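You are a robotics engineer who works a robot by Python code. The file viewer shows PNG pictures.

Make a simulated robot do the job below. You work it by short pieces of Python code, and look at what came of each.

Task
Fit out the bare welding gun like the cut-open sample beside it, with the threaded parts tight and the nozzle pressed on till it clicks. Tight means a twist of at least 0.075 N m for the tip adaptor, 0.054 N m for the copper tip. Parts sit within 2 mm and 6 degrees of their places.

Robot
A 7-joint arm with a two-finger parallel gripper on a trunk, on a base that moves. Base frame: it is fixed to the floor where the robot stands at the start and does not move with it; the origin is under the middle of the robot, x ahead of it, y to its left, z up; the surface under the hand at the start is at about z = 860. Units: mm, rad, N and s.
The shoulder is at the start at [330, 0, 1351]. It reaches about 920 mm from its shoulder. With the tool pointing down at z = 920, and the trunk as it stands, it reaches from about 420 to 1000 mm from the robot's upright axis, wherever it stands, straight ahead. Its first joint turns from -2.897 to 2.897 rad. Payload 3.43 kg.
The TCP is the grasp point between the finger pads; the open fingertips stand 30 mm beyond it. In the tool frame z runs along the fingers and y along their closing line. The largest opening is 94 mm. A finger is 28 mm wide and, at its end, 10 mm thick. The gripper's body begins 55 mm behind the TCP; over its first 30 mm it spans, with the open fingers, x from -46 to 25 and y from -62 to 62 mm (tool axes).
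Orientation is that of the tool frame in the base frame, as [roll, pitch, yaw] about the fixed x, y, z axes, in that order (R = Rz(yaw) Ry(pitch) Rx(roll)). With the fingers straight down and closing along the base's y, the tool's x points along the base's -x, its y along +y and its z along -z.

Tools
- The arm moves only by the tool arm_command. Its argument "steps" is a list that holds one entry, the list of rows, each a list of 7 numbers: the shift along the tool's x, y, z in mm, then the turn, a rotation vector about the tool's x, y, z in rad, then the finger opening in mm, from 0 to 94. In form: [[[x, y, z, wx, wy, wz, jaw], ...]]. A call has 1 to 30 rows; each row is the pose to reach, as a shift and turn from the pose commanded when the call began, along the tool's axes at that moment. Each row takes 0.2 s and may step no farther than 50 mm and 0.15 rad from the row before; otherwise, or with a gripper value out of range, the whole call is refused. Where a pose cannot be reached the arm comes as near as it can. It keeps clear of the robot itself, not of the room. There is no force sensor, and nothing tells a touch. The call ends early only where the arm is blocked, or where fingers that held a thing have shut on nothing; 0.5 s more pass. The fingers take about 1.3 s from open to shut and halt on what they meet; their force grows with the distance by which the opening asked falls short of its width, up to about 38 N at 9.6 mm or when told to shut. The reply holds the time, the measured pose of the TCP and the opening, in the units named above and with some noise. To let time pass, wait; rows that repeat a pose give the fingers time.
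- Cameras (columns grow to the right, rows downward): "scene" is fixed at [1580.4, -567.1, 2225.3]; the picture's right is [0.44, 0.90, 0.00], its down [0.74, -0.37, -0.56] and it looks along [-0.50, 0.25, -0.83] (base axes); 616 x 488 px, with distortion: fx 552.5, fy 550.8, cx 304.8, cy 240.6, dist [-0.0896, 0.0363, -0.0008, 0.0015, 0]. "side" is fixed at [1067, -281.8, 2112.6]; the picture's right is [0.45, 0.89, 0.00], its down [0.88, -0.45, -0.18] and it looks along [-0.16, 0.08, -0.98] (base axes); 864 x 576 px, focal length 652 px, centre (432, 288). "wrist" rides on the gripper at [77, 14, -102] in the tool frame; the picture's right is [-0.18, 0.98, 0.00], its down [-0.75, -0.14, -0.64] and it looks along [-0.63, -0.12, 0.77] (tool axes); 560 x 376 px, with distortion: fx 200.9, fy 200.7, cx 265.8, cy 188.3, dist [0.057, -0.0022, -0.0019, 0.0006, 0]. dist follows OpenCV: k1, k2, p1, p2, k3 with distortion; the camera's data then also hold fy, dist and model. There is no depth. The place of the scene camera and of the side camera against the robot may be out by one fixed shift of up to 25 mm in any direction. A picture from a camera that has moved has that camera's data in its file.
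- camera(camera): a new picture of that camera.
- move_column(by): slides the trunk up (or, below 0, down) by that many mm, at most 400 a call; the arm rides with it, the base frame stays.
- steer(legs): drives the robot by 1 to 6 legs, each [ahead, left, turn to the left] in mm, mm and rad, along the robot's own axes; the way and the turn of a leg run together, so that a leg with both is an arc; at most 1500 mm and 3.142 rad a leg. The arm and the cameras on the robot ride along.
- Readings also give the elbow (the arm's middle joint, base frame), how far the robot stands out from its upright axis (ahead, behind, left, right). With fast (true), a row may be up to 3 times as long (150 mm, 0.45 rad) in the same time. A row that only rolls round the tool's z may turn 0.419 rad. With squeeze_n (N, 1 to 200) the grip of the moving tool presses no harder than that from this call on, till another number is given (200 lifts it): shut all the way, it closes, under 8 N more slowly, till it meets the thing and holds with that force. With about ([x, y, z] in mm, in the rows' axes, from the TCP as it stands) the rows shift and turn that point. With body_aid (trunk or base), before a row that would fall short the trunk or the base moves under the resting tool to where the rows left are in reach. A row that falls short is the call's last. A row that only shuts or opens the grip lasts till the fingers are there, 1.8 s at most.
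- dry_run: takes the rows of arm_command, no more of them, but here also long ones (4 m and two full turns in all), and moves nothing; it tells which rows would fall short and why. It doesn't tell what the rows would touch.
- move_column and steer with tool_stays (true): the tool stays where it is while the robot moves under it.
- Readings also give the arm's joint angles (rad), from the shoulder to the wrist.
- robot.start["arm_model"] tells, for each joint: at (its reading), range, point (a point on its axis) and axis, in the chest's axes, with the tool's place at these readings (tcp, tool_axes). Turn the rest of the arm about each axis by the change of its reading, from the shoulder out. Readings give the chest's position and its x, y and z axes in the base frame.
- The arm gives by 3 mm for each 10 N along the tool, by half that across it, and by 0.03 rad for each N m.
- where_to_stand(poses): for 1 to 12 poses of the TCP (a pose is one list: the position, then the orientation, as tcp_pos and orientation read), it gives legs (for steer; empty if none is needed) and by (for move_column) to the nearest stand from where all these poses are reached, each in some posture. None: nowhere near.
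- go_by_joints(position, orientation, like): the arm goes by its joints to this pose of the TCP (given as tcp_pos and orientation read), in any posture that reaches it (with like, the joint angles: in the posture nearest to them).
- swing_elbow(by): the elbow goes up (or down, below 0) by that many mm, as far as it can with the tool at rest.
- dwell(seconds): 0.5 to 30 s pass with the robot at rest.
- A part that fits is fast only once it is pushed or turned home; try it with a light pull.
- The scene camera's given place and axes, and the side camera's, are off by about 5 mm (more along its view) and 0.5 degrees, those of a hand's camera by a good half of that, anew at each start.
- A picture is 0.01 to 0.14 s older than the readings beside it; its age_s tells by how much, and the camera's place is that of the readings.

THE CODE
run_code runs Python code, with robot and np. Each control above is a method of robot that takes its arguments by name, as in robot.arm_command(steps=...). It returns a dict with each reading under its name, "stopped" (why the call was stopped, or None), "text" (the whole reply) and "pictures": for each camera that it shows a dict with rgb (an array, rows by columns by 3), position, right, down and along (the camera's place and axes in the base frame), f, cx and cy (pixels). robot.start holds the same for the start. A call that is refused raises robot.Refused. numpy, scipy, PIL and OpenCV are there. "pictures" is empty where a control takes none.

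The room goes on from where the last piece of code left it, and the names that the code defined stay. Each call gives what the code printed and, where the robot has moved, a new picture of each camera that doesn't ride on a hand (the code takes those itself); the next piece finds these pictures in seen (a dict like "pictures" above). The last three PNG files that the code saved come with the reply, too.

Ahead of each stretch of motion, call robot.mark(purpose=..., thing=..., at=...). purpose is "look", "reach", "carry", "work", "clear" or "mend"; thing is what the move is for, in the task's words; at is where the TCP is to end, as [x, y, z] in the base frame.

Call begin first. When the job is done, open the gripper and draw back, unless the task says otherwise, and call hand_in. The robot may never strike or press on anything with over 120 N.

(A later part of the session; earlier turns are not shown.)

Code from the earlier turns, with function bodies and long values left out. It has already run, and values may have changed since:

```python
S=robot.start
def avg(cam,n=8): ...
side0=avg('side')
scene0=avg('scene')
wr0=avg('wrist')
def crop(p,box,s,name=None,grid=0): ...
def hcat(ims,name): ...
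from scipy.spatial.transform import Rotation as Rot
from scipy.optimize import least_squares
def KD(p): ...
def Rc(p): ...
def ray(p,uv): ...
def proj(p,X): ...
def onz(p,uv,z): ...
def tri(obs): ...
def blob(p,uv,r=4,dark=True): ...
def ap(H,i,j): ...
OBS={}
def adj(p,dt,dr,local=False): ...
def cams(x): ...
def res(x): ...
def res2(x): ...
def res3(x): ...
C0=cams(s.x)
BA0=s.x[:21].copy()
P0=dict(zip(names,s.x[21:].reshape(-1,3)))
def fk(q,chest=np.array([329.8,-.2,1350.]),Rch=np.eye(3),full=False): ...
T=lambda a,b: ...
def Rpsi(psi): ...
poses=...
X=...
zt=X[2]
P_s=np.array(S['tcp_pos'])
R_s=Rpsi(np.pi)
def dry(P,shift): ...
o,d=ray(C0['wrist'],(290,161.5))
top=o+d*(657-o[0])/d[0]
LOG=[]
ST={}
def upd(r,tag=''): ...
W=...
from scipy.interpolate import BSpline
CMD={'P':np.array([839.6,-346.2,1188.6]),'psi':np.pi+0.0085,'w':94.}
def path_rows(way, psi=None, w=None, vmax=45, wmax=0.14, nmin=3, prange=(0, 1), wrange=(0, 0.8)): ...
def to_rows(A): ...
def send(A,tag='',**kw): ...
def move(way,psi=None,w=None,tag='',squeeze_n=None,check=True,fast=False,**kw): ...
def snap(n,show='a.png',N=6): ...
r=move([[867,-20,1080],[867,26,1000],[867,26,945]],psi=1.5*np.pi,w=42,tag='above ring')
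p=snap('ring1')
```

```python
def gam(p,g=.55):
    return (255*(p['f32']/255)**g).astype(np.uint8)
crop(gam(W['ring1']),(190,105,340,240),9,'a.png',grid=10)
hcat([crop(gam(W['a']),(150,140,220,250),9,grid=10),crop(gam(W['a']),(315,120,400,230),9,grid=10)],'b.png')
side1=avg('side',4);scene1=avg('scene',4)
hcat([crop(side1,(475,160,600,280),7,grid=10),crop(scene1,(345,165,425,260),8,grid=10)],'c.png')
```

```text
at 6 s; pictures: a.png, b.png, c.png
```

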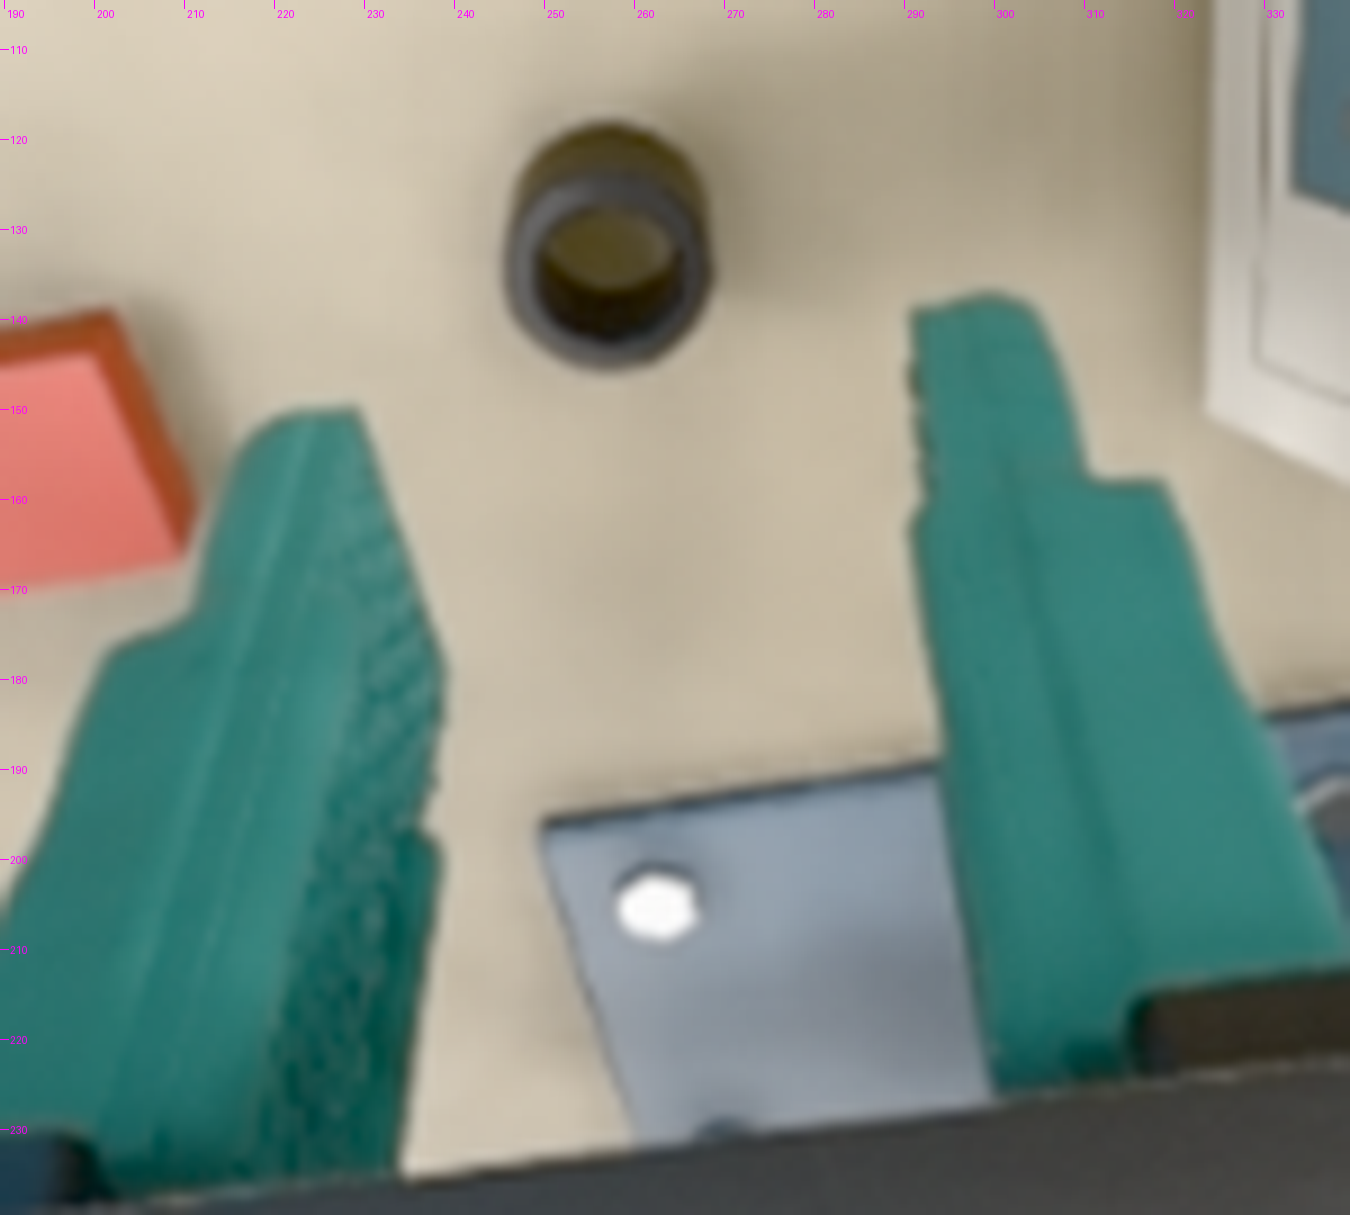

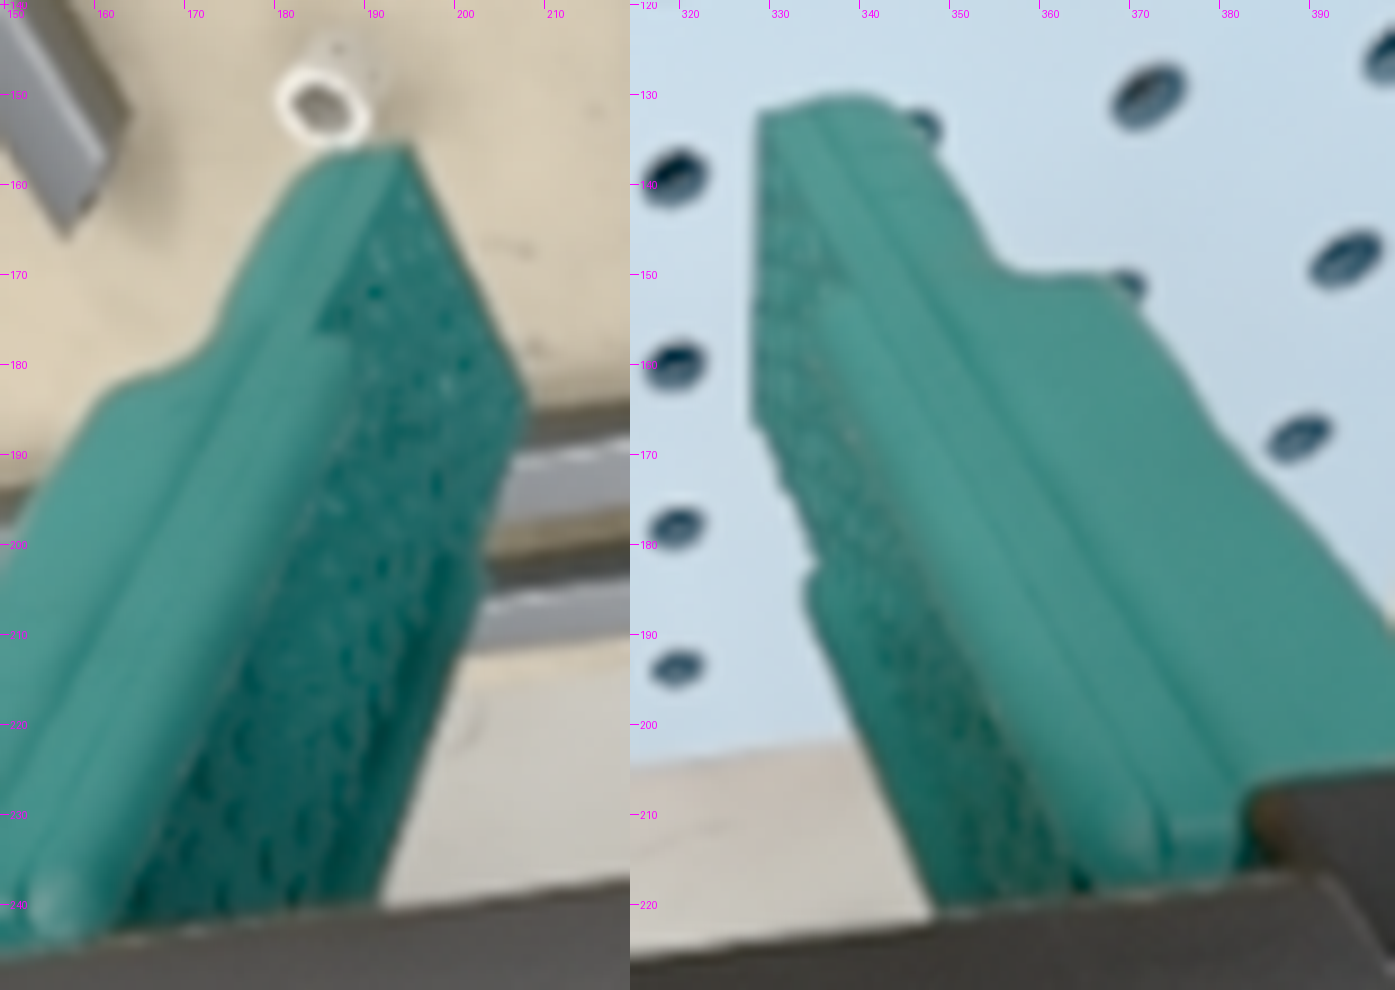

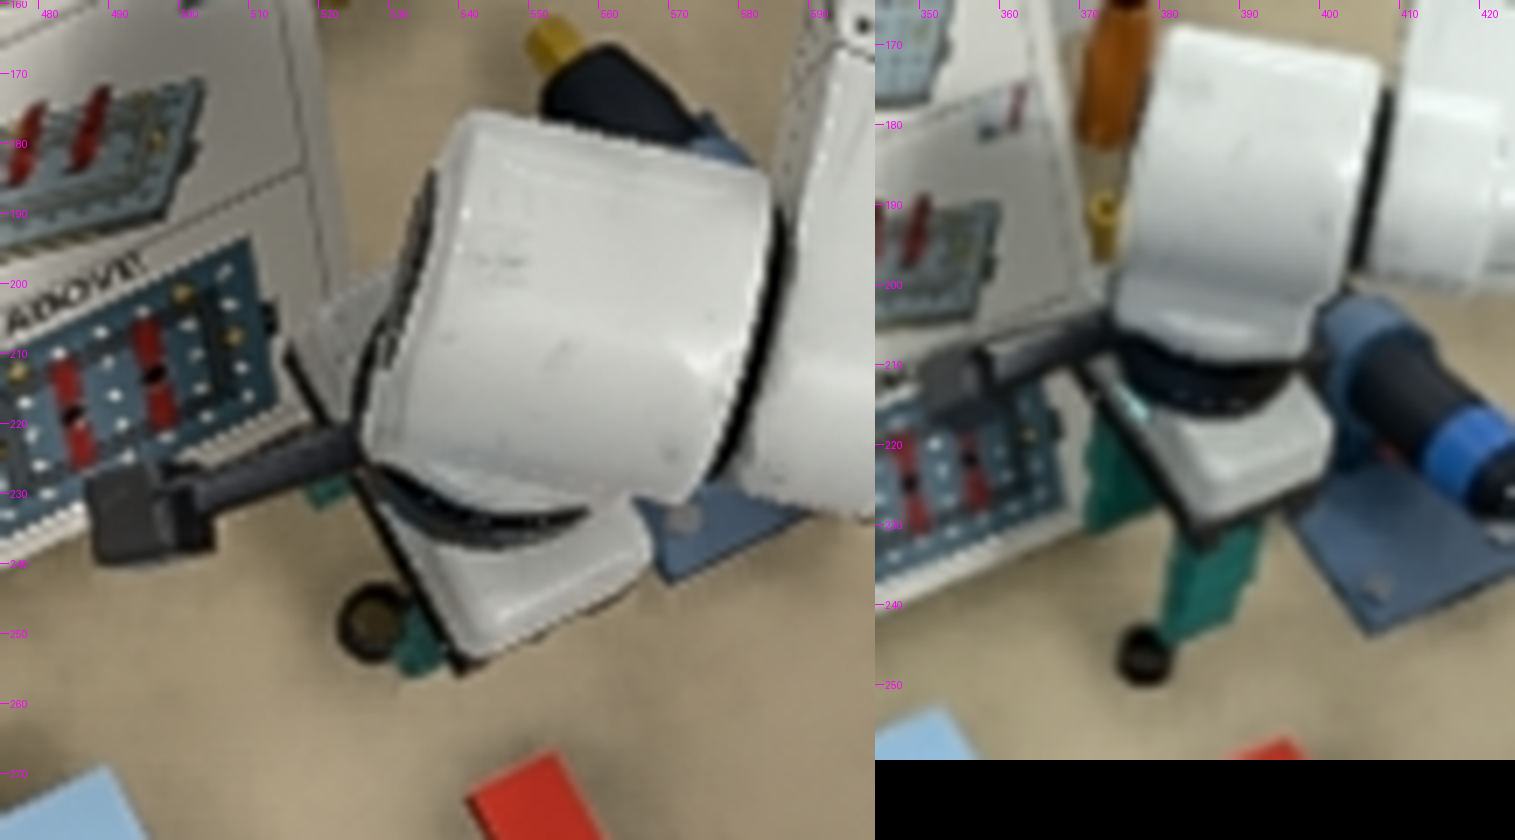

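```python
tN=np.array([77,14.4,-102.]);RN=Rpsi(np.pi+.0016).T@Rc(wr0)
al=np.array([-.6297,-.1178,.7679]);al/=np.linalg.norm(al);rt=np.array([al[1],-al[0],0]);rt/=np.linalg.norm(rt);RN2=np.array([rt,np.cross(al,rt),al]).T
print(RN,RN2);RN=RN2
wr0.update(tcp=np.array(S['tcp_pos']),Rt=Rot.from_euler('xyz',S['orientation']).as_matrix(),w=94.4);W['0']=wr0
W['a'].update(tcp=np.array([840.2,-346.6,1187.7]),Rt=Rot.from_euler('xyz',[3.14,0,-3.134]).as_matrix(),w=94.4)
def tool_prior(p):
    R=Rot.from_matrix([p['Rt'],Rc(p)@RN.T]).mean().as_matrix()
    P=(p['tcp']+p['position']-R@tN)/2
    return P,R
def mkcam(P,R,t,Rh):
    q={k:wr0[k] for k in('f','fy','cx','cy','dist')};q['position']=P+R@t;q['right'],q['down'],q['along']=(R@Rh).T;return q
O={n:[({'wrist':'0'}.get(c,c),np.array(uv,float),.2 if n[0]=='h' else .5) for c,p,uv in v] for n,v in OBS.items()}
PT=dict(P0)
HE={'t':tN+RN@BA0[12:15],'R':RN@Rot.from_rotvec(BA0[15:18]).as_matrix()}
TP={}
def wcam(n):
    P,R=TP[n] if n in TP else tool_prior(W[n]); q=mkcam(P,R,HE['t'],HE['R']);q['rgb']=W[n]['rgb'];q['f32']=W[n]['f32'];return q
ca=wcam('a')
for n in ['h00','h10','h20','h30','h40','h50','h60','h01','h11','h21','h31','h51','h61','h02','h12','h32','h62','h03','h13','h33','h63','h04','h14','h24','h34']:
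    O[n].append(('a',blob(ca,proj(ca,PT[n]),7 if n[2] in '01' else 6),.2))
def add(n,*obs,s=.4):
    O.setdefault(n,[]);O[n]+=[(c,np.array(uv,float),s) for c,uv in obs]
    if n not in PT: PT[n]=tri([(C0[c] if c in('side','scene') else wcam(c),uv) for c,uv,_ in O[n]])[0]
r1=W['ring1']
add('white',('a',(185.5,151.4)))
add('red2',('side',blob(side0,(569,307),5)),('scene',blob(scene0,(408,280),3)),('a',blob(ca,(462.3,125.3),5)),('ring1',blob(r1,(125.2,168.9),9)))
add('ring',('a',(492.3,42.7)),('ring1',(257.2,131.7)))
add('bBR',('ring1',(323.5,150.5)),s=1);add('bBL',('a',(254.5,54.5)),s=1)
add('knob1',('side',(485,218.8)),('ring1',(385.3,36.2)));add('knob2',('side',(496.7,212.8)),('ring1',(375.5,87.1)))
add('y1',('side',(508,207.6)),('ring1',(369,126)));add('y2',('side',(500.5,201.3)),('ring1',(411,116)))
add('gp1',('side',(570.3,243)),('scene',(406.4,244)),('ring1',(249.4,195.8)),('0',(443.5,162.3)),('a',(539.7,49)),s=.7)
FO=[(94.4,1,-1,(194.8,155.3)),(94.4,-1,-1,(208.7,184)),(94.4,1,1,(328.7,131.8)),(94.4,-1,1,(328,166.3)),(42.1,1,-1,(229.3,149.7)),(42.1,-1,-1,(239.2,178.5)),(42.1,1,1,(290.6,138.6))]
def BA(verbose=True):
    global BA0
    ns=list(O);ws=sorted({c for v in O.values() for c,_,_ in v}-{'side','scene'})
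    pri={w:tool_prior(W[w]) for w in ws};k=24+6*len(ws)
    by={c:(np.array([i for i,n in enumerate(ns) for o in O[n] if o[0]==c]),np.array([o[1] for n in ns for o in O[n] if o[0]==c]),np.array([o[2] for n in ns for o in O[n] if o[0]==c])) for c in ws+['side','scene']}
    hi=[i for i,n in enumerate(ns) if n[0]=='h' and n[1].isdigit()]
    def un(x):
        C=cams(x);t=tN+RN@x[12:15];Rh=RN@Rot.from_rotvec(x[15:18]).as_matrix();tp={}
        for i,w in enumerate(ws):
            d=x[24+6*i:30+6*i];tp[w]=(pri[w][0]+d[:3],Rot.from_rotvec(d[3:]).as_matrix()@pri[w][1]);C[w]=mkcam(*tp[w],t,Rh)
        return C,t,Rh,tp
    def f(x,parts=False):
        C,t,Rh,tp=un(x);P=x[k:].reshape(-1,3)
        r={'pri':np.r_[x[0:3]/4,x[3:6]/.006,x[6:9]/4,x[9:12]/.006,x[12:15]/2.5,x[15:18]/.005,x[18:21]/12,x[21:24]/[.7,1,1]]}
        r['pose']=(x[24:k].reshape(-1,6)/[.5,.5,.5,.001,.001,.001]).ravel()
        for c,(i,uv,sg) in by.items(): r[c]=((proj(C[c],P[i])-uv)/sg[:,None]).ravel()
        ct=mkcam(np.zeros(3),np.eye(3),t,Rh)
        r['fing']=((proj(ct,np.array([[a*(14+x[21]),b*(w/2+x[22]),30+x[23]] for w,a,b,_ in FO]))-[o[3] for o in FO])/.4).ravel()
        g=lambda n:P[ns.index(n)]
        r['pl']=np.r_[(P[hi,2]-P[hi,2].mean())/.2,(np.linalg.norm(g('h00')-g('h60'))-300)/.3,(np.linalg.norm(g('h04')-g('h64'))-300)/.3]
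        return r if parts else np.concatenate(list(r.values()))
    s=least_squares(f,np.r_[BA0,np.zeros(k-21),np.array([PT[n] for n in ns]).ravel()],x_scale='jac',loss='soft_l1',f_scale=2)
    C,t,Rh,tp=un(s.x);HE.update(t=t,R=Rh);TP.update(tp);C0.update(side=C['side'],scene=C['scene']);BA0=s.x[:21].copy();PT.update(zip(ns,s.x[k:].reshape(-1,3)))
    sd=np.sqrt(np.diag(np.linalg.inv(s.jac.T@s.jac)))
    print('cost',s.cost,{c:round(float(np.sqrt(np.mean(v**2))),2) for c,v in f(s.x,True).items()})
    print('he t',t,'sd',sd[12:15],'rot',s.x[15:18]*1e3,sd[15:18]*1e3,'finger',s.x[21:24])
    if verbose:
        for i,w in enumerate(ws):print(w,tp[w][0],s.x[24+6*i:30+6*i]*[1,1,1,1e3,1e3,1e3])
        for i,n in enumerate(ns):
            if i not in hi or n=='h00':print(n,PT[n],sd[k+3*i:k+3*i+3].round(1),[(c,(proj(C[c],PT[n])-uv).round(1).tolist()) for c,uv,_ in O[n]])
BA()
```

```text
[[-0.185 -0.755 -0.629]
 [ 0.983 -0.142 -0.119]
 [ 0.001 -0.64   0.768]] [[-0.184 -0.755 -0.63 ]
 [ 0.983 -0.141 -0.118]
 [ 0.    -0.641  0.768]]
cost 88.94445530778273 {'pri': 0.59, 'pose': 0.35, '0': 0.29, 'a': 3.23, 'ring1': 0.22, 'side': 0.36, 'scene': 0.33, 'fing': 0.95, 'pl': 0.11}
he t [ 79.081  16.798 -99.745] sd [0.289 0.68  1.129] rot [0.529 1.094 3.653] [1.789 1.704 1.486] finger [-0.322  0.888 -0.233]
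0 [ 627.117 -280.752 1189.017] [ 0.27  -0.034 -0.176 -0.257  0.113 -0.615]
a [ 839.811 -346.152 1188.287] [ 0.083 -0.069  0.272  0.212 -0.195  0.435]
ring1 [866.339  26.662 945.347] [-0.348  0.109 -0.106  0.026  0.259 -0.192]
h00 [ 914.203 -404.635  908.817] [0.8 0.6 1.4] [('side', [0.1, -0.0]), ('scene', [0.0, -0.0]), ('0', [0.0, -0.1]), ('a', [-0.0, 0.0])]
red [ 650.198 -492.634  871.342] [1.1 1.  2.2] [('side', [0.1, 0.0]), ('scene', [0.1, 0.0]), ('0', [-0.1, -0.0])]
stud [ 989.458  144.293 1050.843] [1.  1.1 1.7] [('side', [0.4, -0.3]), ('scene', [-0.2, -0.3]), ('0', [-0.4, 0.1])]
adap [696.559 108.107 889.899] [0.9 1.2 2. ] [('side', [-0.0, 0.2]), ('scene', [-0.1, 0.0]), ('0', [0.1, -0.1])]
ring [871.325  25.169 866.221] [0.6 0.9 1.8] [('side', [-0.1, 0.0]), ('scene', [0.0, 0.2]), ('0', [-0.1, 0.2]), ('a', [-0.0, 0.1]), ('ring1', [0.1, 0.1])]
tip [1039.469  335.855  899.115] [1.2 1.6 2.2] [('side', [-0.1, -0.2]), ('scene', [0.3, -0.1]), ('0', [-0.1, 0.1])]
white [ 954.381 -548.063  882.546] [1.2 1.  2.1] [('side', [0.2, -0.1]), ('scene', [0.2, 0.1]), ('a', [-0.2, 0.0])]
noz [640.772 144.395 939.987] [2.8 2.7 6.1] [('side', [-0.0, 0.0]), ('scene', [0.0, -0.0])]
samp [ 920.466  304.418 1105.97 ] [1.7 2.8 4.5] [('side', [-0.2, 0.0]), ('scene', [0.3, -0.1])]
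bTL [ 658.601 -360.046 1129.379] [2.2 1.  4.2] [('side', [-0.3, -0.0]), ('scene', [0.4, 0.1])]
bBR [810.528  57.297 866.076] [1.2 1.8 3.8] [('side', [-0.0, 0.0]), ('scene', [-0.0, 0.1]), ('ring1', [0.1, 0.2])]
bBL [ 806.268 -360.045  866.32 ] [1.2 1.  3.4] [('side', [0.2, 0.1]), ('scene', [0.3, -0.2]), ('a', [-1.9, -0.3])]
bfoot [ 614.066 -359.616  862.747] [1.  1.  2.7] [('0', [0.0, 0.0]), ('scene', [-0.1, -0.0])]
red2 [1010.562   37.848  871.011] [0.8 0.9 1.6] [('side', [-0.0, -0.0]), ('scene', [0.3, -0.1]), ('a', [0.2, 0.3]), ('ring1', [0.0, -0.3])]
knob1 [787.115 -30.56  904.814] [1.7 0.8 4.1] [('side', [-0.0, 0.0]), ('ring1', [0.0, 0.0])]
knob2 [785.476  -3.922 899.969] [1.7 1.4 4.1] [('side', [-0.2, 0.0]), ('ring1', [-0.0, 0.1])]
y1 [787.437  20.13  904.268] [1.3 1.4 3.1] [('side', [0.1, 0.0]), ('ring1', [0.0, -0.0])]
y2 [774.521   7.783 925.822] [1.3 1.1 2.4] [('side', [0.0, 0.0]), ('ring1', [0.0, -0.0])]
gp1 [899.186 106.84  860.8  ] [0.9 1.4 2.1] [('side', [0.0, 0.2]), ('scene', [0.0, 0.4]), ('ring1', [-0.0, 0.1]), ('0', [-0.6, -0.1]), ('a', [0.3, -0.2])]
at 6 s; pictures: none, as the robot has not moved
```

```python
from scipy.ndimage import map_coordinates, gaussian_filter1d
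from PIL import ImageDraw
for n in O:
    O[n]=[o for o in O[n] if not(o[0]=='a' and n[0]=='h' and np.linalg.norm(proj(wcam('a'),PT[n])-o[1])>.6)]
BA(False)
def circ(cam,c,z,r,a0=-180,a1=180,n=24):
    # angle 0 faces the camera; returns points and tangent neighbours
    b=np.arctan2(cam['position'][1]-c[1],cam['position'][0]-c[0])
    a=b+np.radians(np.linspace(a0,a1,n));f=lambda a:np.c_[c[0]+r*np.cos(a),c[1]+r*np.sin(a),np.full(n,z)]
    return np.stack([f(a),f(a+.01)],1)
def sil(cam,c,z0,z1,r0,r1=None,n=8,sides=(1,-1)):
    r1=r0 if r1 is None else r1
    v=cam['position'][:2]-np.array(c[:2]);b=np.arctan2(v[1],v[0]);D=np.linalg.norm(v);out=[]
    k=(r1-r0)/(z1-z0);rc=r0+k*(cam['position'][2]-z0)
    for sg in sides:
        a=b+sg*np.arccos(np.clip(rc/D,-1,1));t=np.linspace(0,1,n)
        f=lambda t:np.c_[c[0]+(r0+(r1-r0)*t)*np.cos(a),c[1]+(r0+(r1-r0)*t)*np.sin(a),z0+(z1-z0)*t]
        out.append(np.stack([f(t),f(t+.01)],1))
    return np.concatenate(out)
def seg(A,B,n=6,m=.15):
    t=np.linspace(m,1-m,n)[:,None];A=np.array(A,float);B=np.array(B,float)
    return np.stack([A+(B-A)*t,A+(B-A)*(t+.01)],1)
def edgefit(cs,model,x0,sig,rng=(2.5,2,1.5,1.2,1.2),show='a.png',scale=14,thr=6,g=.6,quiet=False):
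    x0=np.array(x0,float);x=x0.copy();sig=np.array(sig,float)
    for R in rng:
        M=[]
        for i,c in enumerate(cs):
            E=model(x,c,i);u=proj(c,E[:,0]);t=proj(c,E[:,1])-u;t/=np.linalg.norm(t,axis=1)[:,None];nn=np.c_[-t[:,1],t[:,0]]
            ss=np.arange(-R-.6,R+.61,.05);Q=u[:,None]+ss[None,:,None]*nn[:,None]
            V=np.stack([map_coordinates(c['f32'][...,k],[Q[...,1],Q[...,0]],order=3,mode='nearest') for k in range(3)],-1)
            G=np.linalg.norm(gaussian_filter1d(V,5,axis=1,order=1,mode='nearest'),axis=2)/.05;G=G[:,12:-12];s2=ss[12:-12]
            j=G.argmax(1);gm=G.max(1);ok=(j>0)&(j<len(s2)-1)&(gm>thr)
            M.append((u+s2[j][:,None]*nn,nn,ok*np.clip(gm/25,0,1)))
        f=lambda x:np.concatenate([((proj(c,model(x,c,i)[:,0])-m[0])*m[1]).sum(1)*m[2]/.25 for i,(c,m) in enumerate(zip(cs,M))]+[(x-x0)/sig])
        s=least_squares(f,x,loss='soft_l1',x_scale=np.minimum(sig,1));x=s.x
    sd=np.sqrt(np.diag(np.linalg.inv(s.jac.T@s.jac)))
    if not quiet:print('fit',x,'sd',sd,'rms px',round(.25*np.sqrt(np.mean(s.fun**2)),2),'used',[(int((m[2]>0).sum()),len(m[2])) for m in M])
    if show:
        ims=[]
        for i,c in enumerate(cs):
            u=proj(c,model(x,c,i)[:,0]);b=[int(u[:,0].min()-8),int(u[:,1].min()-8),int(u[:,0].max()+9),int(u[:,1].max()+9)]
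            im=crop(gam(c,g),b,scale,grid=10);d=ImageDraw.Draw(im)
            for q,e,w in zip(u,M[i][0],M[i][2]):
                X,Y=(q-b[:2]+.5)*scale;d.ellipse([X-1.5,Y-1.5,X+1.5,Y+1.5],fill=(255,0,0))
                if w>0:X,Y=(e-b[:2]+.5)*scale;d.ellipse([X-1,Y-1,X+1,Y+1],fill=(0,255,255))
            ims.append(im)
        hcat(ims,show)
    return x
def m_ring(x,c,i):
    cx,cy,z0,h,ro,ri=x
    return np.concatenate([circ(c,x,z0+h,ro,90,270,20),circ(c,x,z0+h,ri),circ(c,x,z0,ro,-70,70,14),circ(c,x,z0,ri,135,225,8)])
xr=edgefit([wcam('ring1'),wcam('a')],m_ring,[871.3,25.2,860,12,10.5,7.5],[3,3,1,2,1,1])
print(TP['ring1'][0]-CMD['P'],PT['stud'],PT['gp1'])
```

```text
cost 20.57586908467554 {'pri': 0.62, 'pose': 0.31, '0': 0.28, 'a': 0.35, 'ring1': 0.2, 'side': 0.2, 'scene': 0.26, 'fing': 0.95, 'pl': 0.07}
he t [ 79.176  16.822 -99.8  ] sd [0.289 0.68  1.128] rot [0.233 1.042 3.76 ] [1.785 1.7   1.484] finger [-0.311  0.916 -0.219]
fit [871.772  25.392 859.289  13.606  10.552   7.587] sd [0.07  0.169 0.332 0.24  0.063 0.058] rms px 0.36 used [(65, 66), (60, 66)]
[-0.652  0.633  0.38 ] [ 989.168  144.227 1051.099] [899.21  106.722 860.987]
at 6 s; pictures: a.png
```

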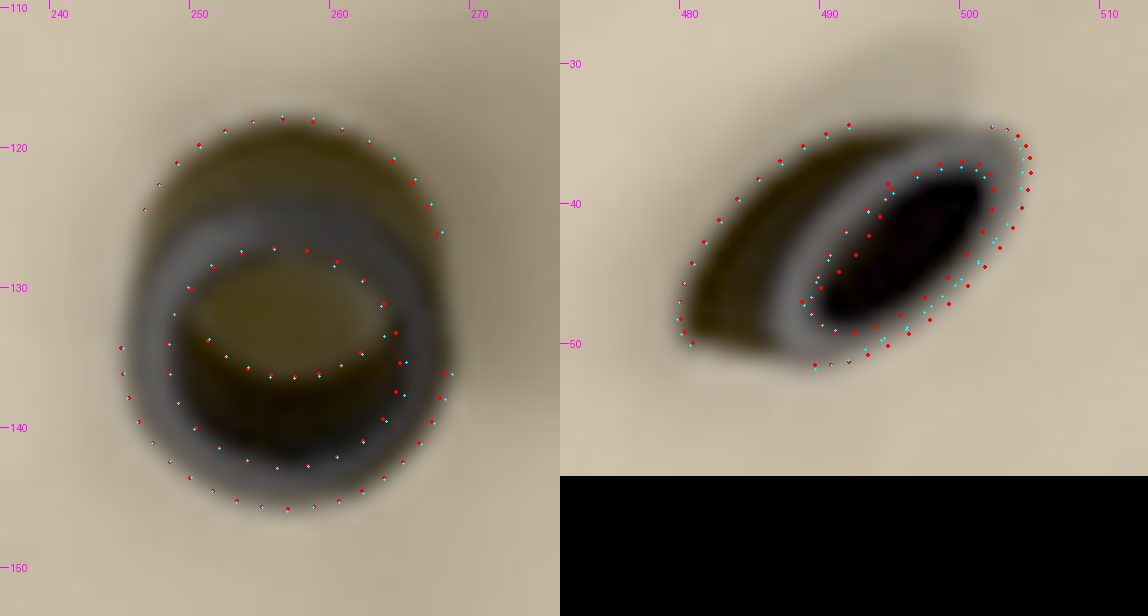

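```python
def grip(w,sq=None,tag='grip'):
    return send(np.array([[*CMD['P'],CMD['psi'],w]]),tag,**({'squeeze_n':sq} if sq else {}))
robot.mark(purpose='reach',thing='black insulator ring for the welding gun',at=[872,25,893])
A=path_rows([[872.1,24.8,925],[872.1,24.8,893.2]],w=36,vmax=20)
A=np.r_[A,[[*A[-1,:4],0]]]
send(A,'grasp ring',squeeze_n=16)
p=snap('ring2',None);crop(gam(p),(190,105,340,240),8,'a.png',grid=10)
```

```text
grasp ring t 9.2 P [873.4, 24.9, 894.7] o [-3.141, -0.004, -1.569] w 0.0 q [-1.368, 1.115, 1.946, 1.892, -1.016, -1.395, -2.224] elbow [639.2, 246.1, 1174.4] chest [541.6, -67.7, 1351.2]  
   meas-cmd [1.3 0.1 1.5] rot [-0.004 -0.001  0.002] rows 5
at 9 s; pictures: scene, side, a.png
```

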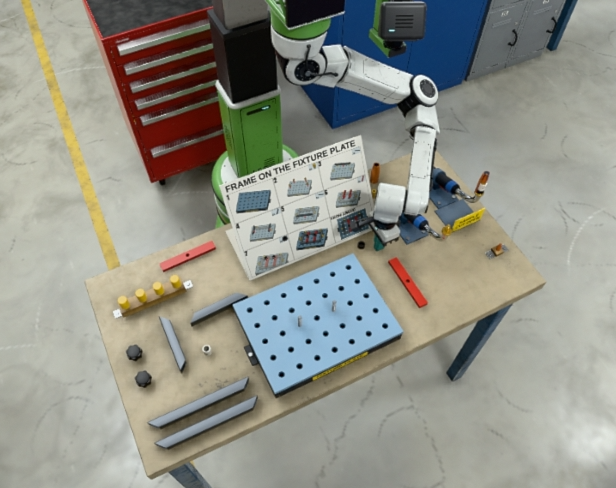

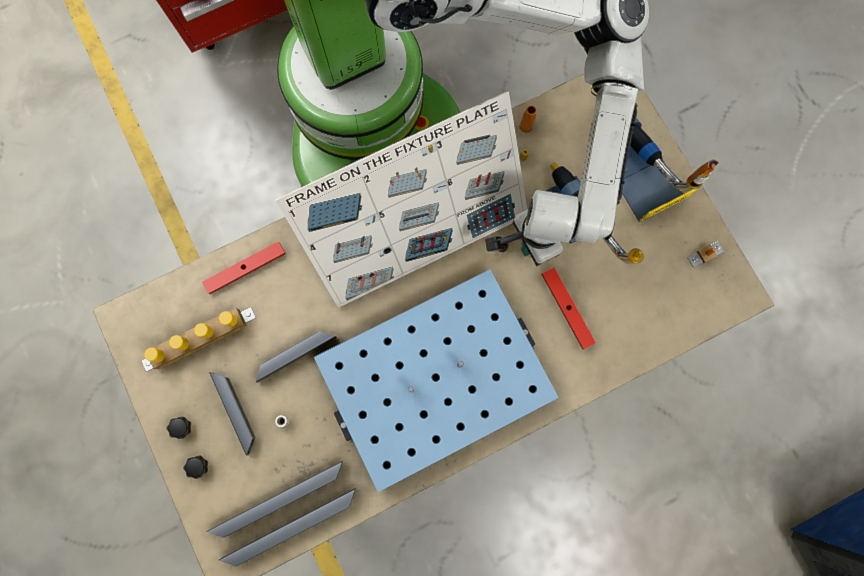

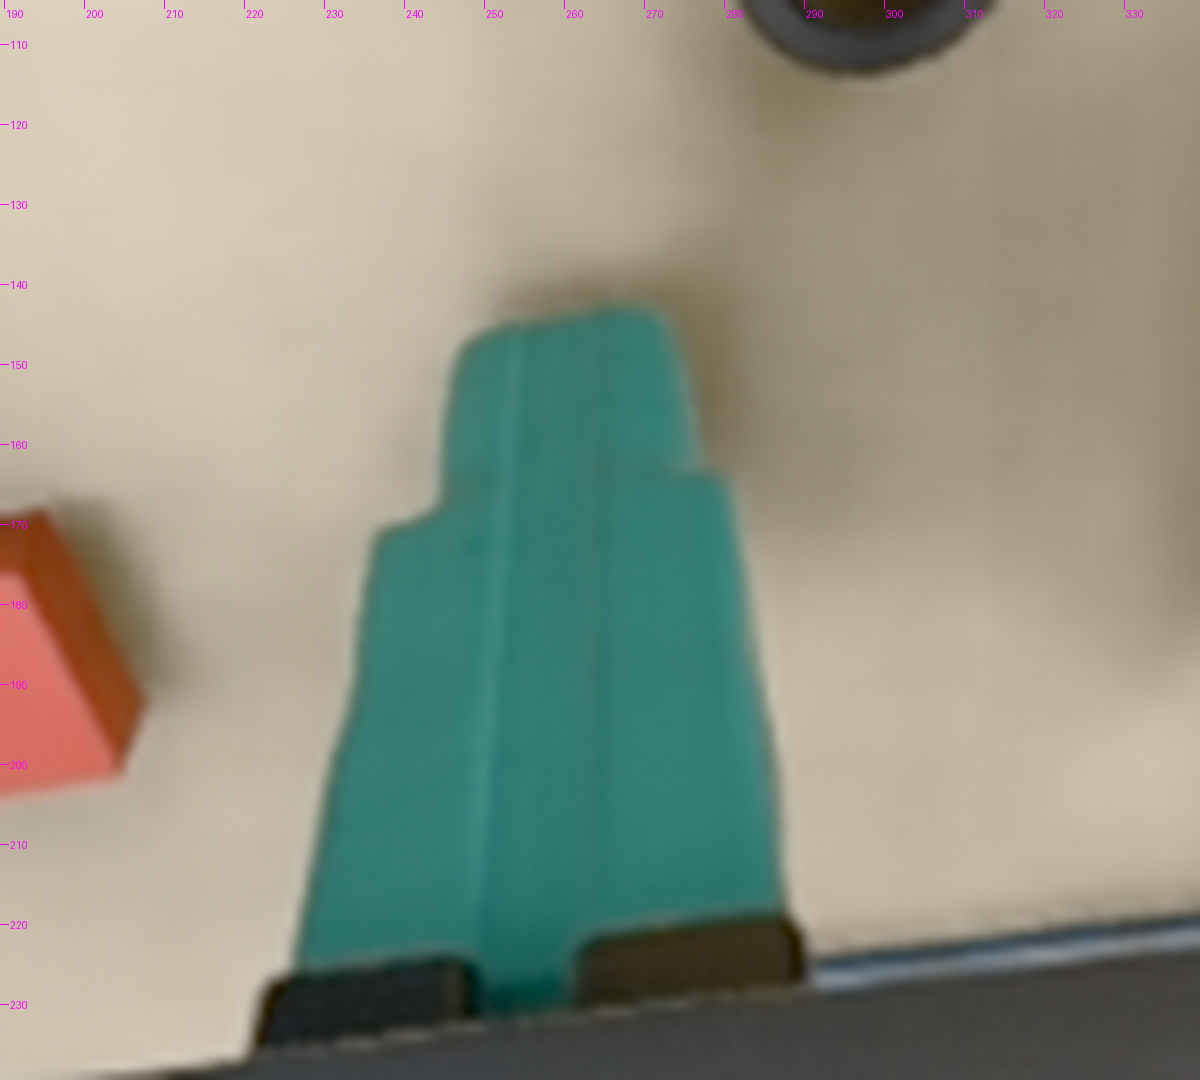

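```python
crop(W['ring2'],(0,0,560,376),2.5,'b.png',grid=20)
c=wcam('ring2');X=onz(c,(298,97),873);print(X,tool_prior(W['ring2'])[0])
xr2=edgefit([c],m_ring,[X[0],X[1],859.5,13.5,10.55,7.55],[8,8,1,1,.1,.1],rng=(6,4,2.5,2,1.5,1.2))
print(ST['r']['text'])
side1=avg('side',4);scene1=avg('scene',4)
hcat([crop(side1,(475,200,570,280),8,grid=10),crop(scene1,(345,205,405,265),12,grid=10)],'c.png')
```

```text
[844.403 -16.752 873.   ] [873.103  25.524 894.461]
fit [844.223 -19.274 859.598  22.232   9.503   8.729] sd [0.117 0.269 1.006 0.377 0.107 0.095] rms px 0.75 used [(54, 66)]
time_s: 9.2
tcp_pos: [873.4, 24.9, 894.7]
orientation: [-3.141, -0.004, -1.569]
gripper_width: 0.0
joint angles: [-1.368, 1.115, 1.946, 1.892, -1.016, -1.395, -2.224]
elbow: [639.2, 246.1, 1174.4]
joints allow a turn about the tool's z of: [2.443, -1.571]
trunk travel left (down, up): [-546.0, 64.0]
robot x, y, heading: [210.6, -67.1, 0.01]
stands out: [752.0, 450.0, 395.0, 334.0]
chest position: [541.6, -67.7, 1351.2]
chest axes: [[1.0, 0.0075, -0.0002], [-0.0075, 1.0, -0.0001], [0.0002, 0.0001, 1.0]]
at 9 s; pictures: b.png, a.png, c.png
```

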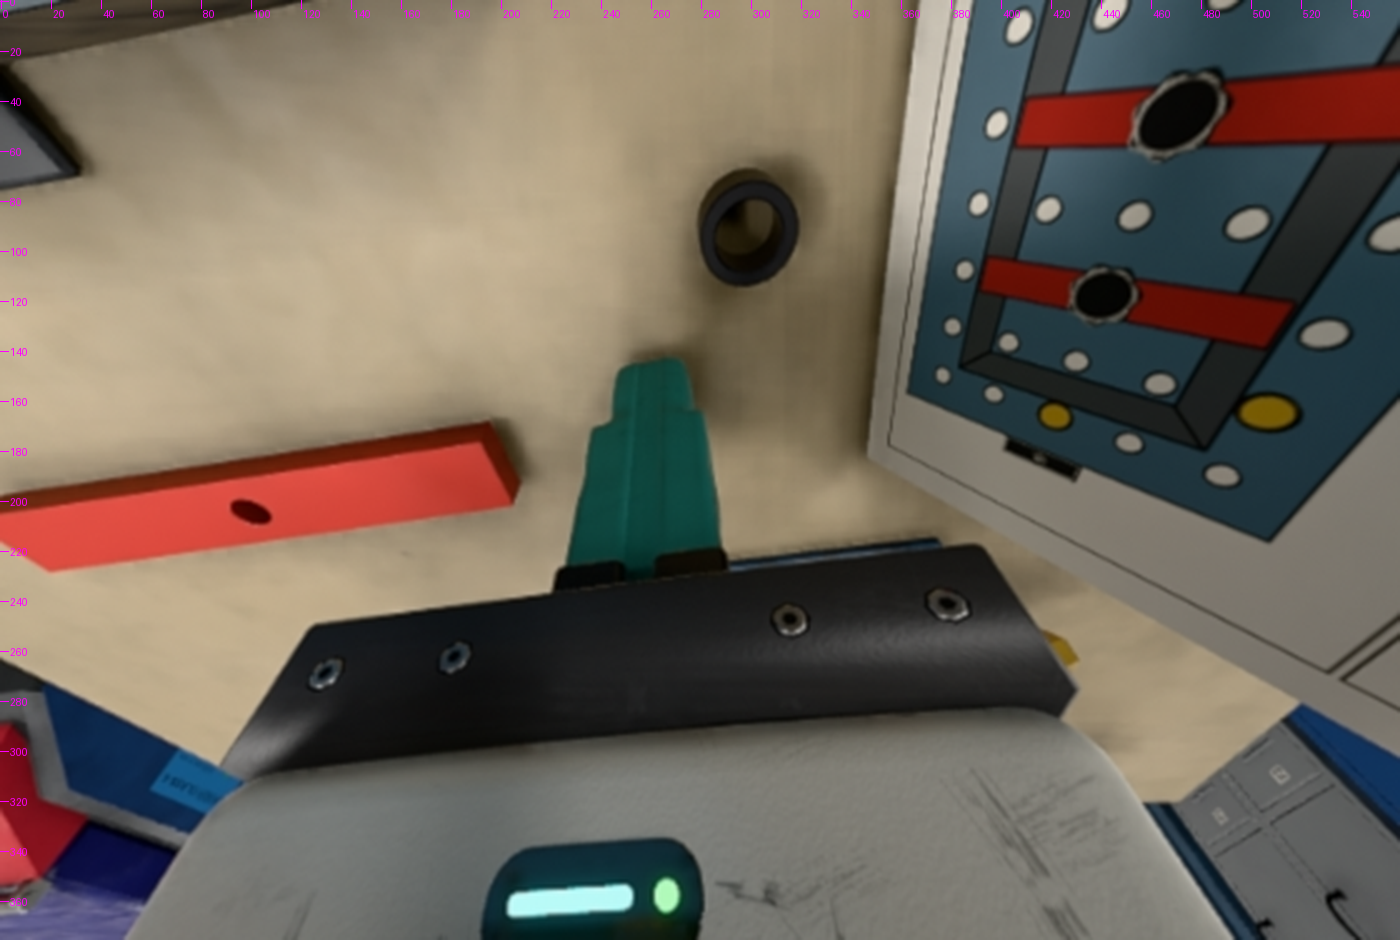

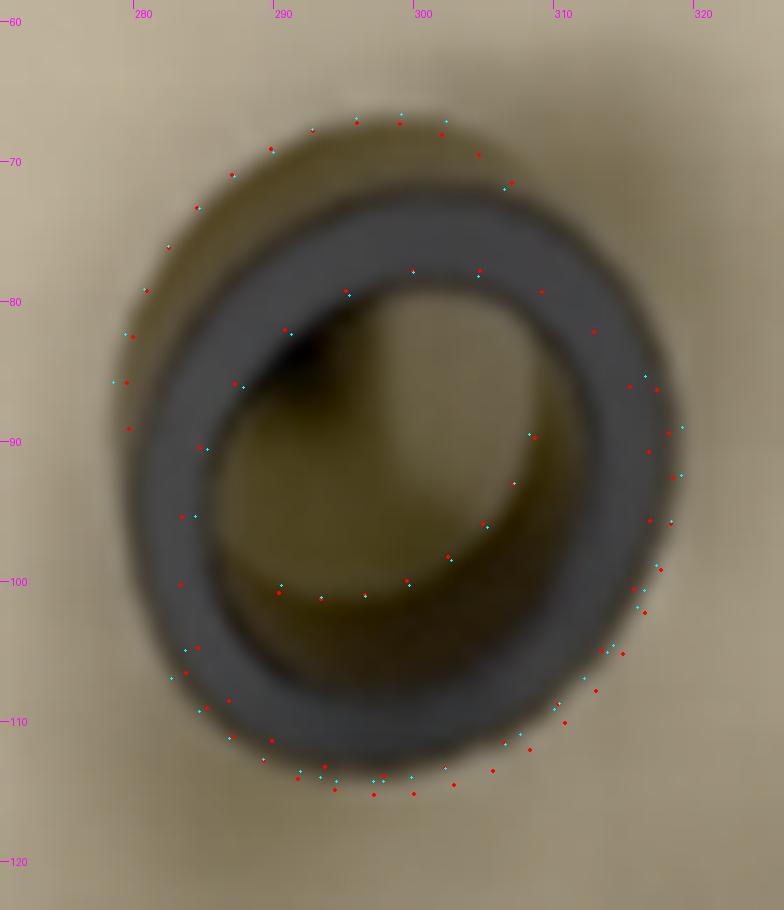

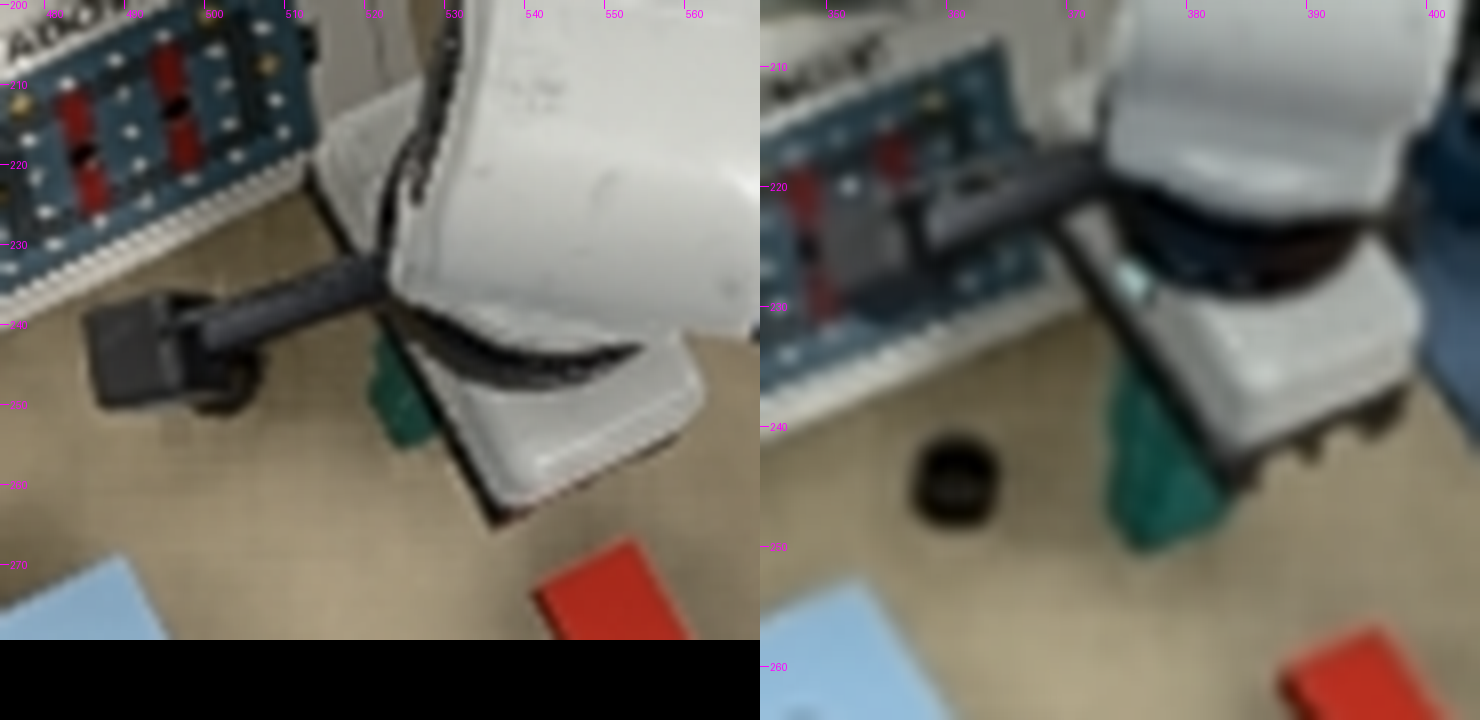

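```python
r2=W['ring2']
add('red2',('ring2',blob(r2,(100,204.3),11)))
add('knob2',('ring2',(441.2,116.8)));add('knob1',('ring2',(471.3,45.2)));add('y1',('ring2',(421.8,165.8)));add('y2',('ring2',(507,164.4)));add('bBR',('ring2',(346.5,182)),s=1)
BA(False);print(TP['ring2'][0],PT['red2'],PT['stud'])
c=wcam('ring2');X=onz(c,(299.3,92.8),873)
def m_ring2(x,c,i):
    cx,cy,z0,h,ro,ri=x
    return np.concatenate([circ(c,x,z0+h,ro,90,270,20),circ(c,x,z0+h,ri,-50,50,10),circ(c,x,z0,ro,-60,60,14),circ(c,x,z0,ri,135,225,8)])
xr2=edgefit([c],m_ring2,[X[0],X[1],859.5,13.5,10.5,7.5],[3,3,1,1,.3,.3],rng=(1.5,1.5,1.2),thr=3)
```

```text
cost 22.18607559326452 {'pri': 0.63, 'pose': 0.31, '0': 0.29, 'a': 0.36, 'ring1': 0.23, 'ring2': 0.16, 'side': 0.23, 'scene': 0.26, 'fing': 0.96, 'pl': 0.07}
he t [ 79.21   16.801 -99.772] sd [0.279 0.677 1.113] rot [-0.059  1.2    4.08 ] [1.72  1.64  1.456] finger [-0.314  0.913 -0.222]
[872.894  25.421 894.178] [1010.682   37.758  871.673] [ 989.341  144.267 1051.312]
fit [843.495 -18.029 859.666  12.758  10.974   7.444] sd [0.108 0.282 0.994 0.516 0.118 0.098] rms px 0.25 used [(52, 52)]
at 9 s; pictures: a.png
```

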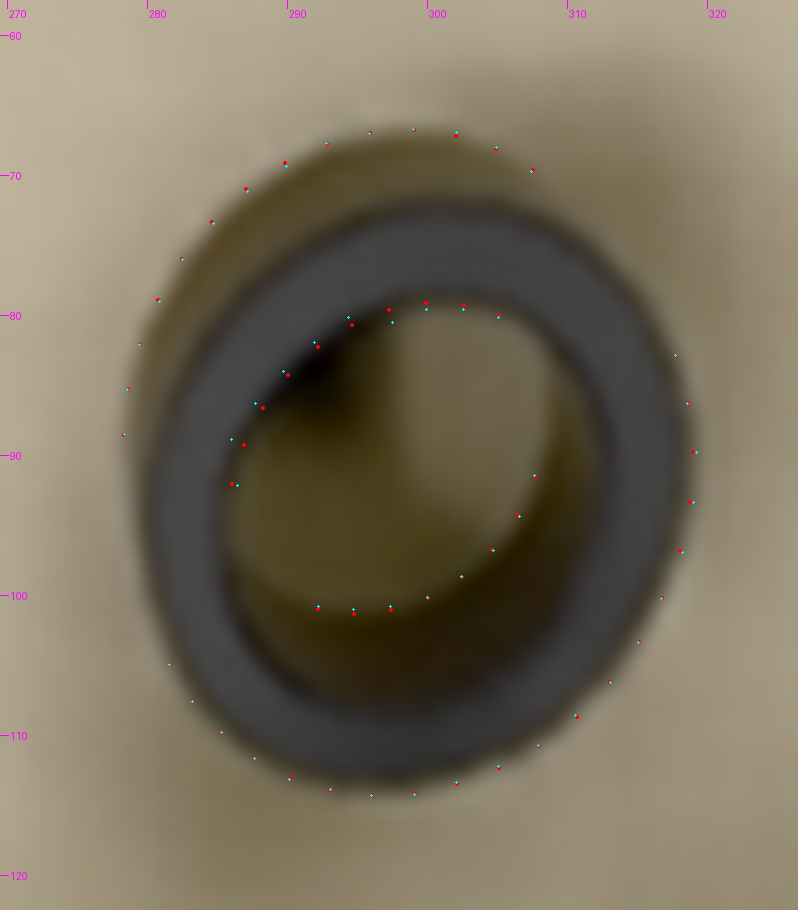

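```python
robot.mark(purpose='mend',thing='black insulator ring for the welding gun',at=[843.5,-18,891])
move([[872,24.8,922],[843.3,-18.4,926],[843.3,-18.4,905],[843.3,-18.4,890.6]],w=33,vmax=18,wrange=(0,.01),tag='at ring')
p=snap('ring3','b.png')
c=wcam('ring3');print(tool_prior(p)[0])
xr3=edgefit([c],m_ring2,xr2,[3,3,1,.3,.2,.2],rng=(2.5,1.5,1.2),thr=3)
```

```text
at ring t 11.1 P [843.1, -19.1, 891.5] o [3.14, -0.004, -1.569] w 33.1 q [-1.349, 1.07, 1.993, 1.998, -0.942, -1.44, -2.363] elbow [640.4, 237.6, 1157.5] chest [541.7, -67.7, 1351.2]  
   meas-cmd [-0.2 -0.7  0.9] rot [-0.004  0.002  0.002] rows 8
[843.494 -18.892 890.878]
fit [842.923 -18.058 859.667  12.605  10.999   7.52 ] sd [0.122 0.545 0.868 0.258 0.111 0.102] rms px 0.14 used [(51, 52)]
at 11 s; pictures: scene, side, b.png, a.png
```

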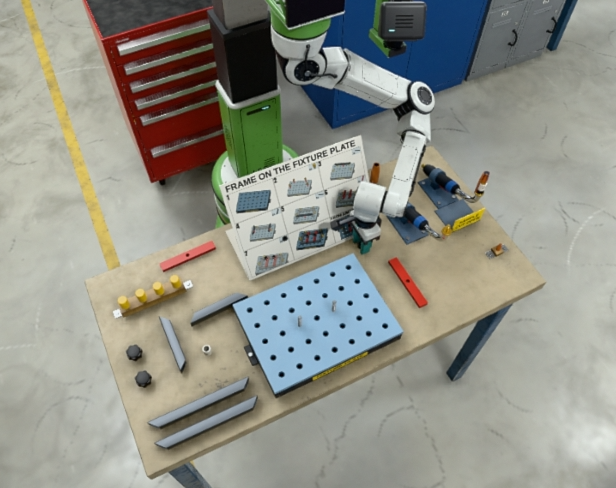

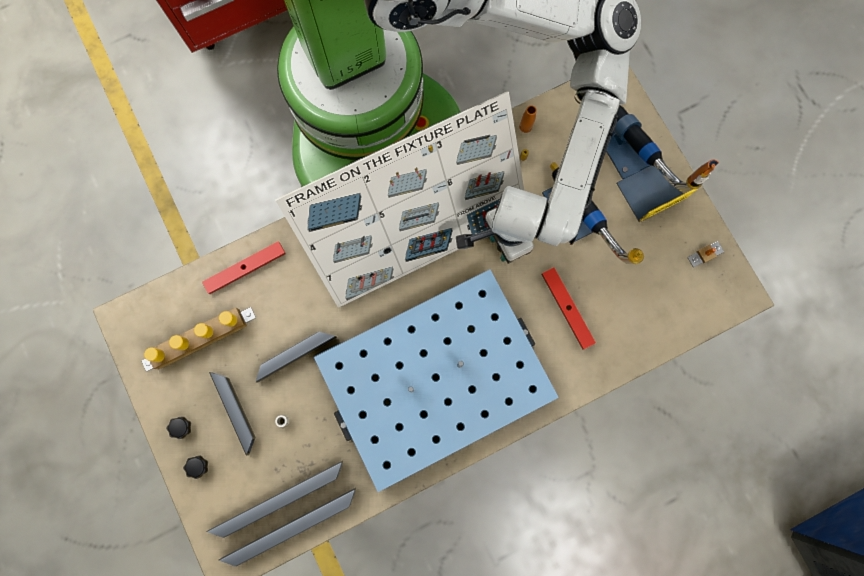

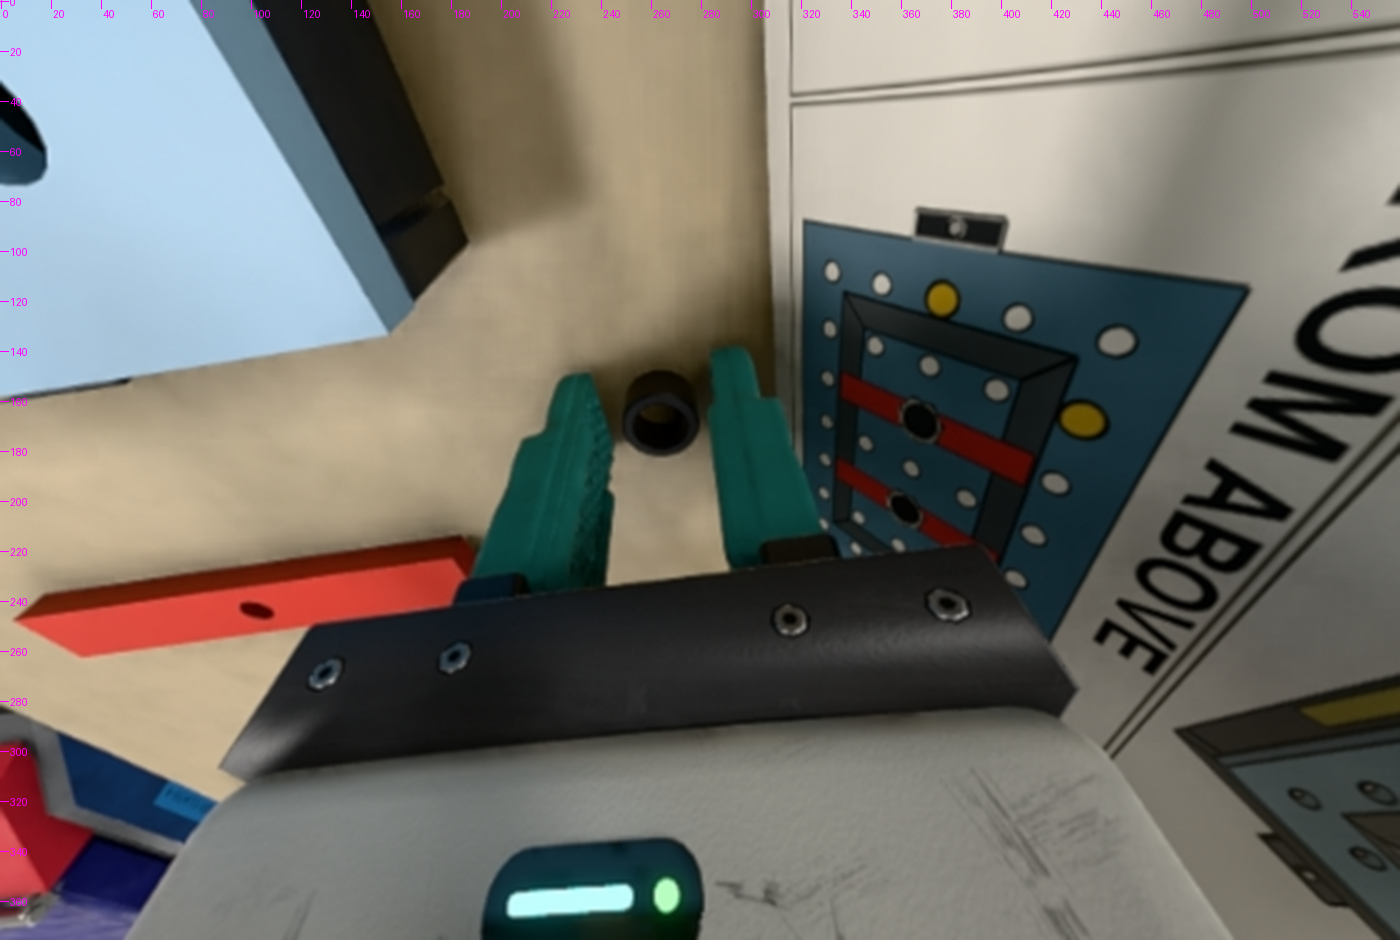

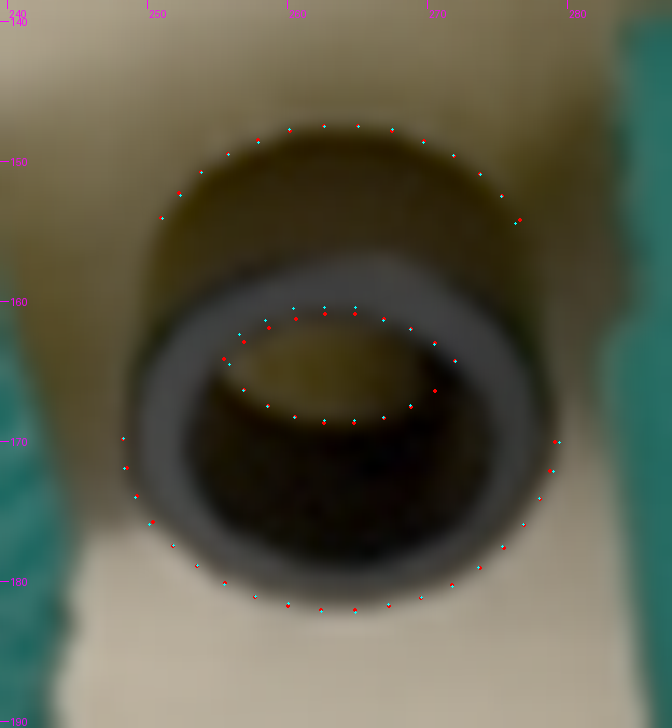

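```python
grip(18.5,7)
p=snap('ring4',None);crop(gam(p),(200,120,330,230),8,'b.png',grid=10)
def tcam(n):
    # camera in a frame at the TCP with z up, x to the camera side (tool x), y = -tool y
    q=mkcam(np.zeros(3),Rpsi(0),HE['t'],HE['R']);q['rgb']=W[n]['rgb'];q['f32']=W[n]['f32'];return q
xh=edgefit([tcam('ring4')],m_ring2,[-.8,0,-31.2,12.6,11,7.5],[3,3,.7,.1,.05,.05],rng=(2.5,1.5,1.2),thr=3)
```

```text
grip t 12.5 P [843.1, -19.6, 891.3] o [-3.139, -0.001, -1.571] w 21.0 q [-1.347, 1.068, 1.993, 2.0, -0.935, -1.443, -2.368] elbow [639.3, 236.0, 1158.9] chest [541.6, -67.7, 1351.2]  
   meas-cmd [-0.2 -1.2  0.7] rot [-0.001 -0.003 -0.   ] rows 1
fit [ -0.971   0.123 -31.243  12.653  10.999   7.475] sd [0.297 0.103 0.48  0.108 0.045 0.052] rms px 0.16 used [(43, 52)]
at 13 s; pictures: scene, side, b.png, a.png
```

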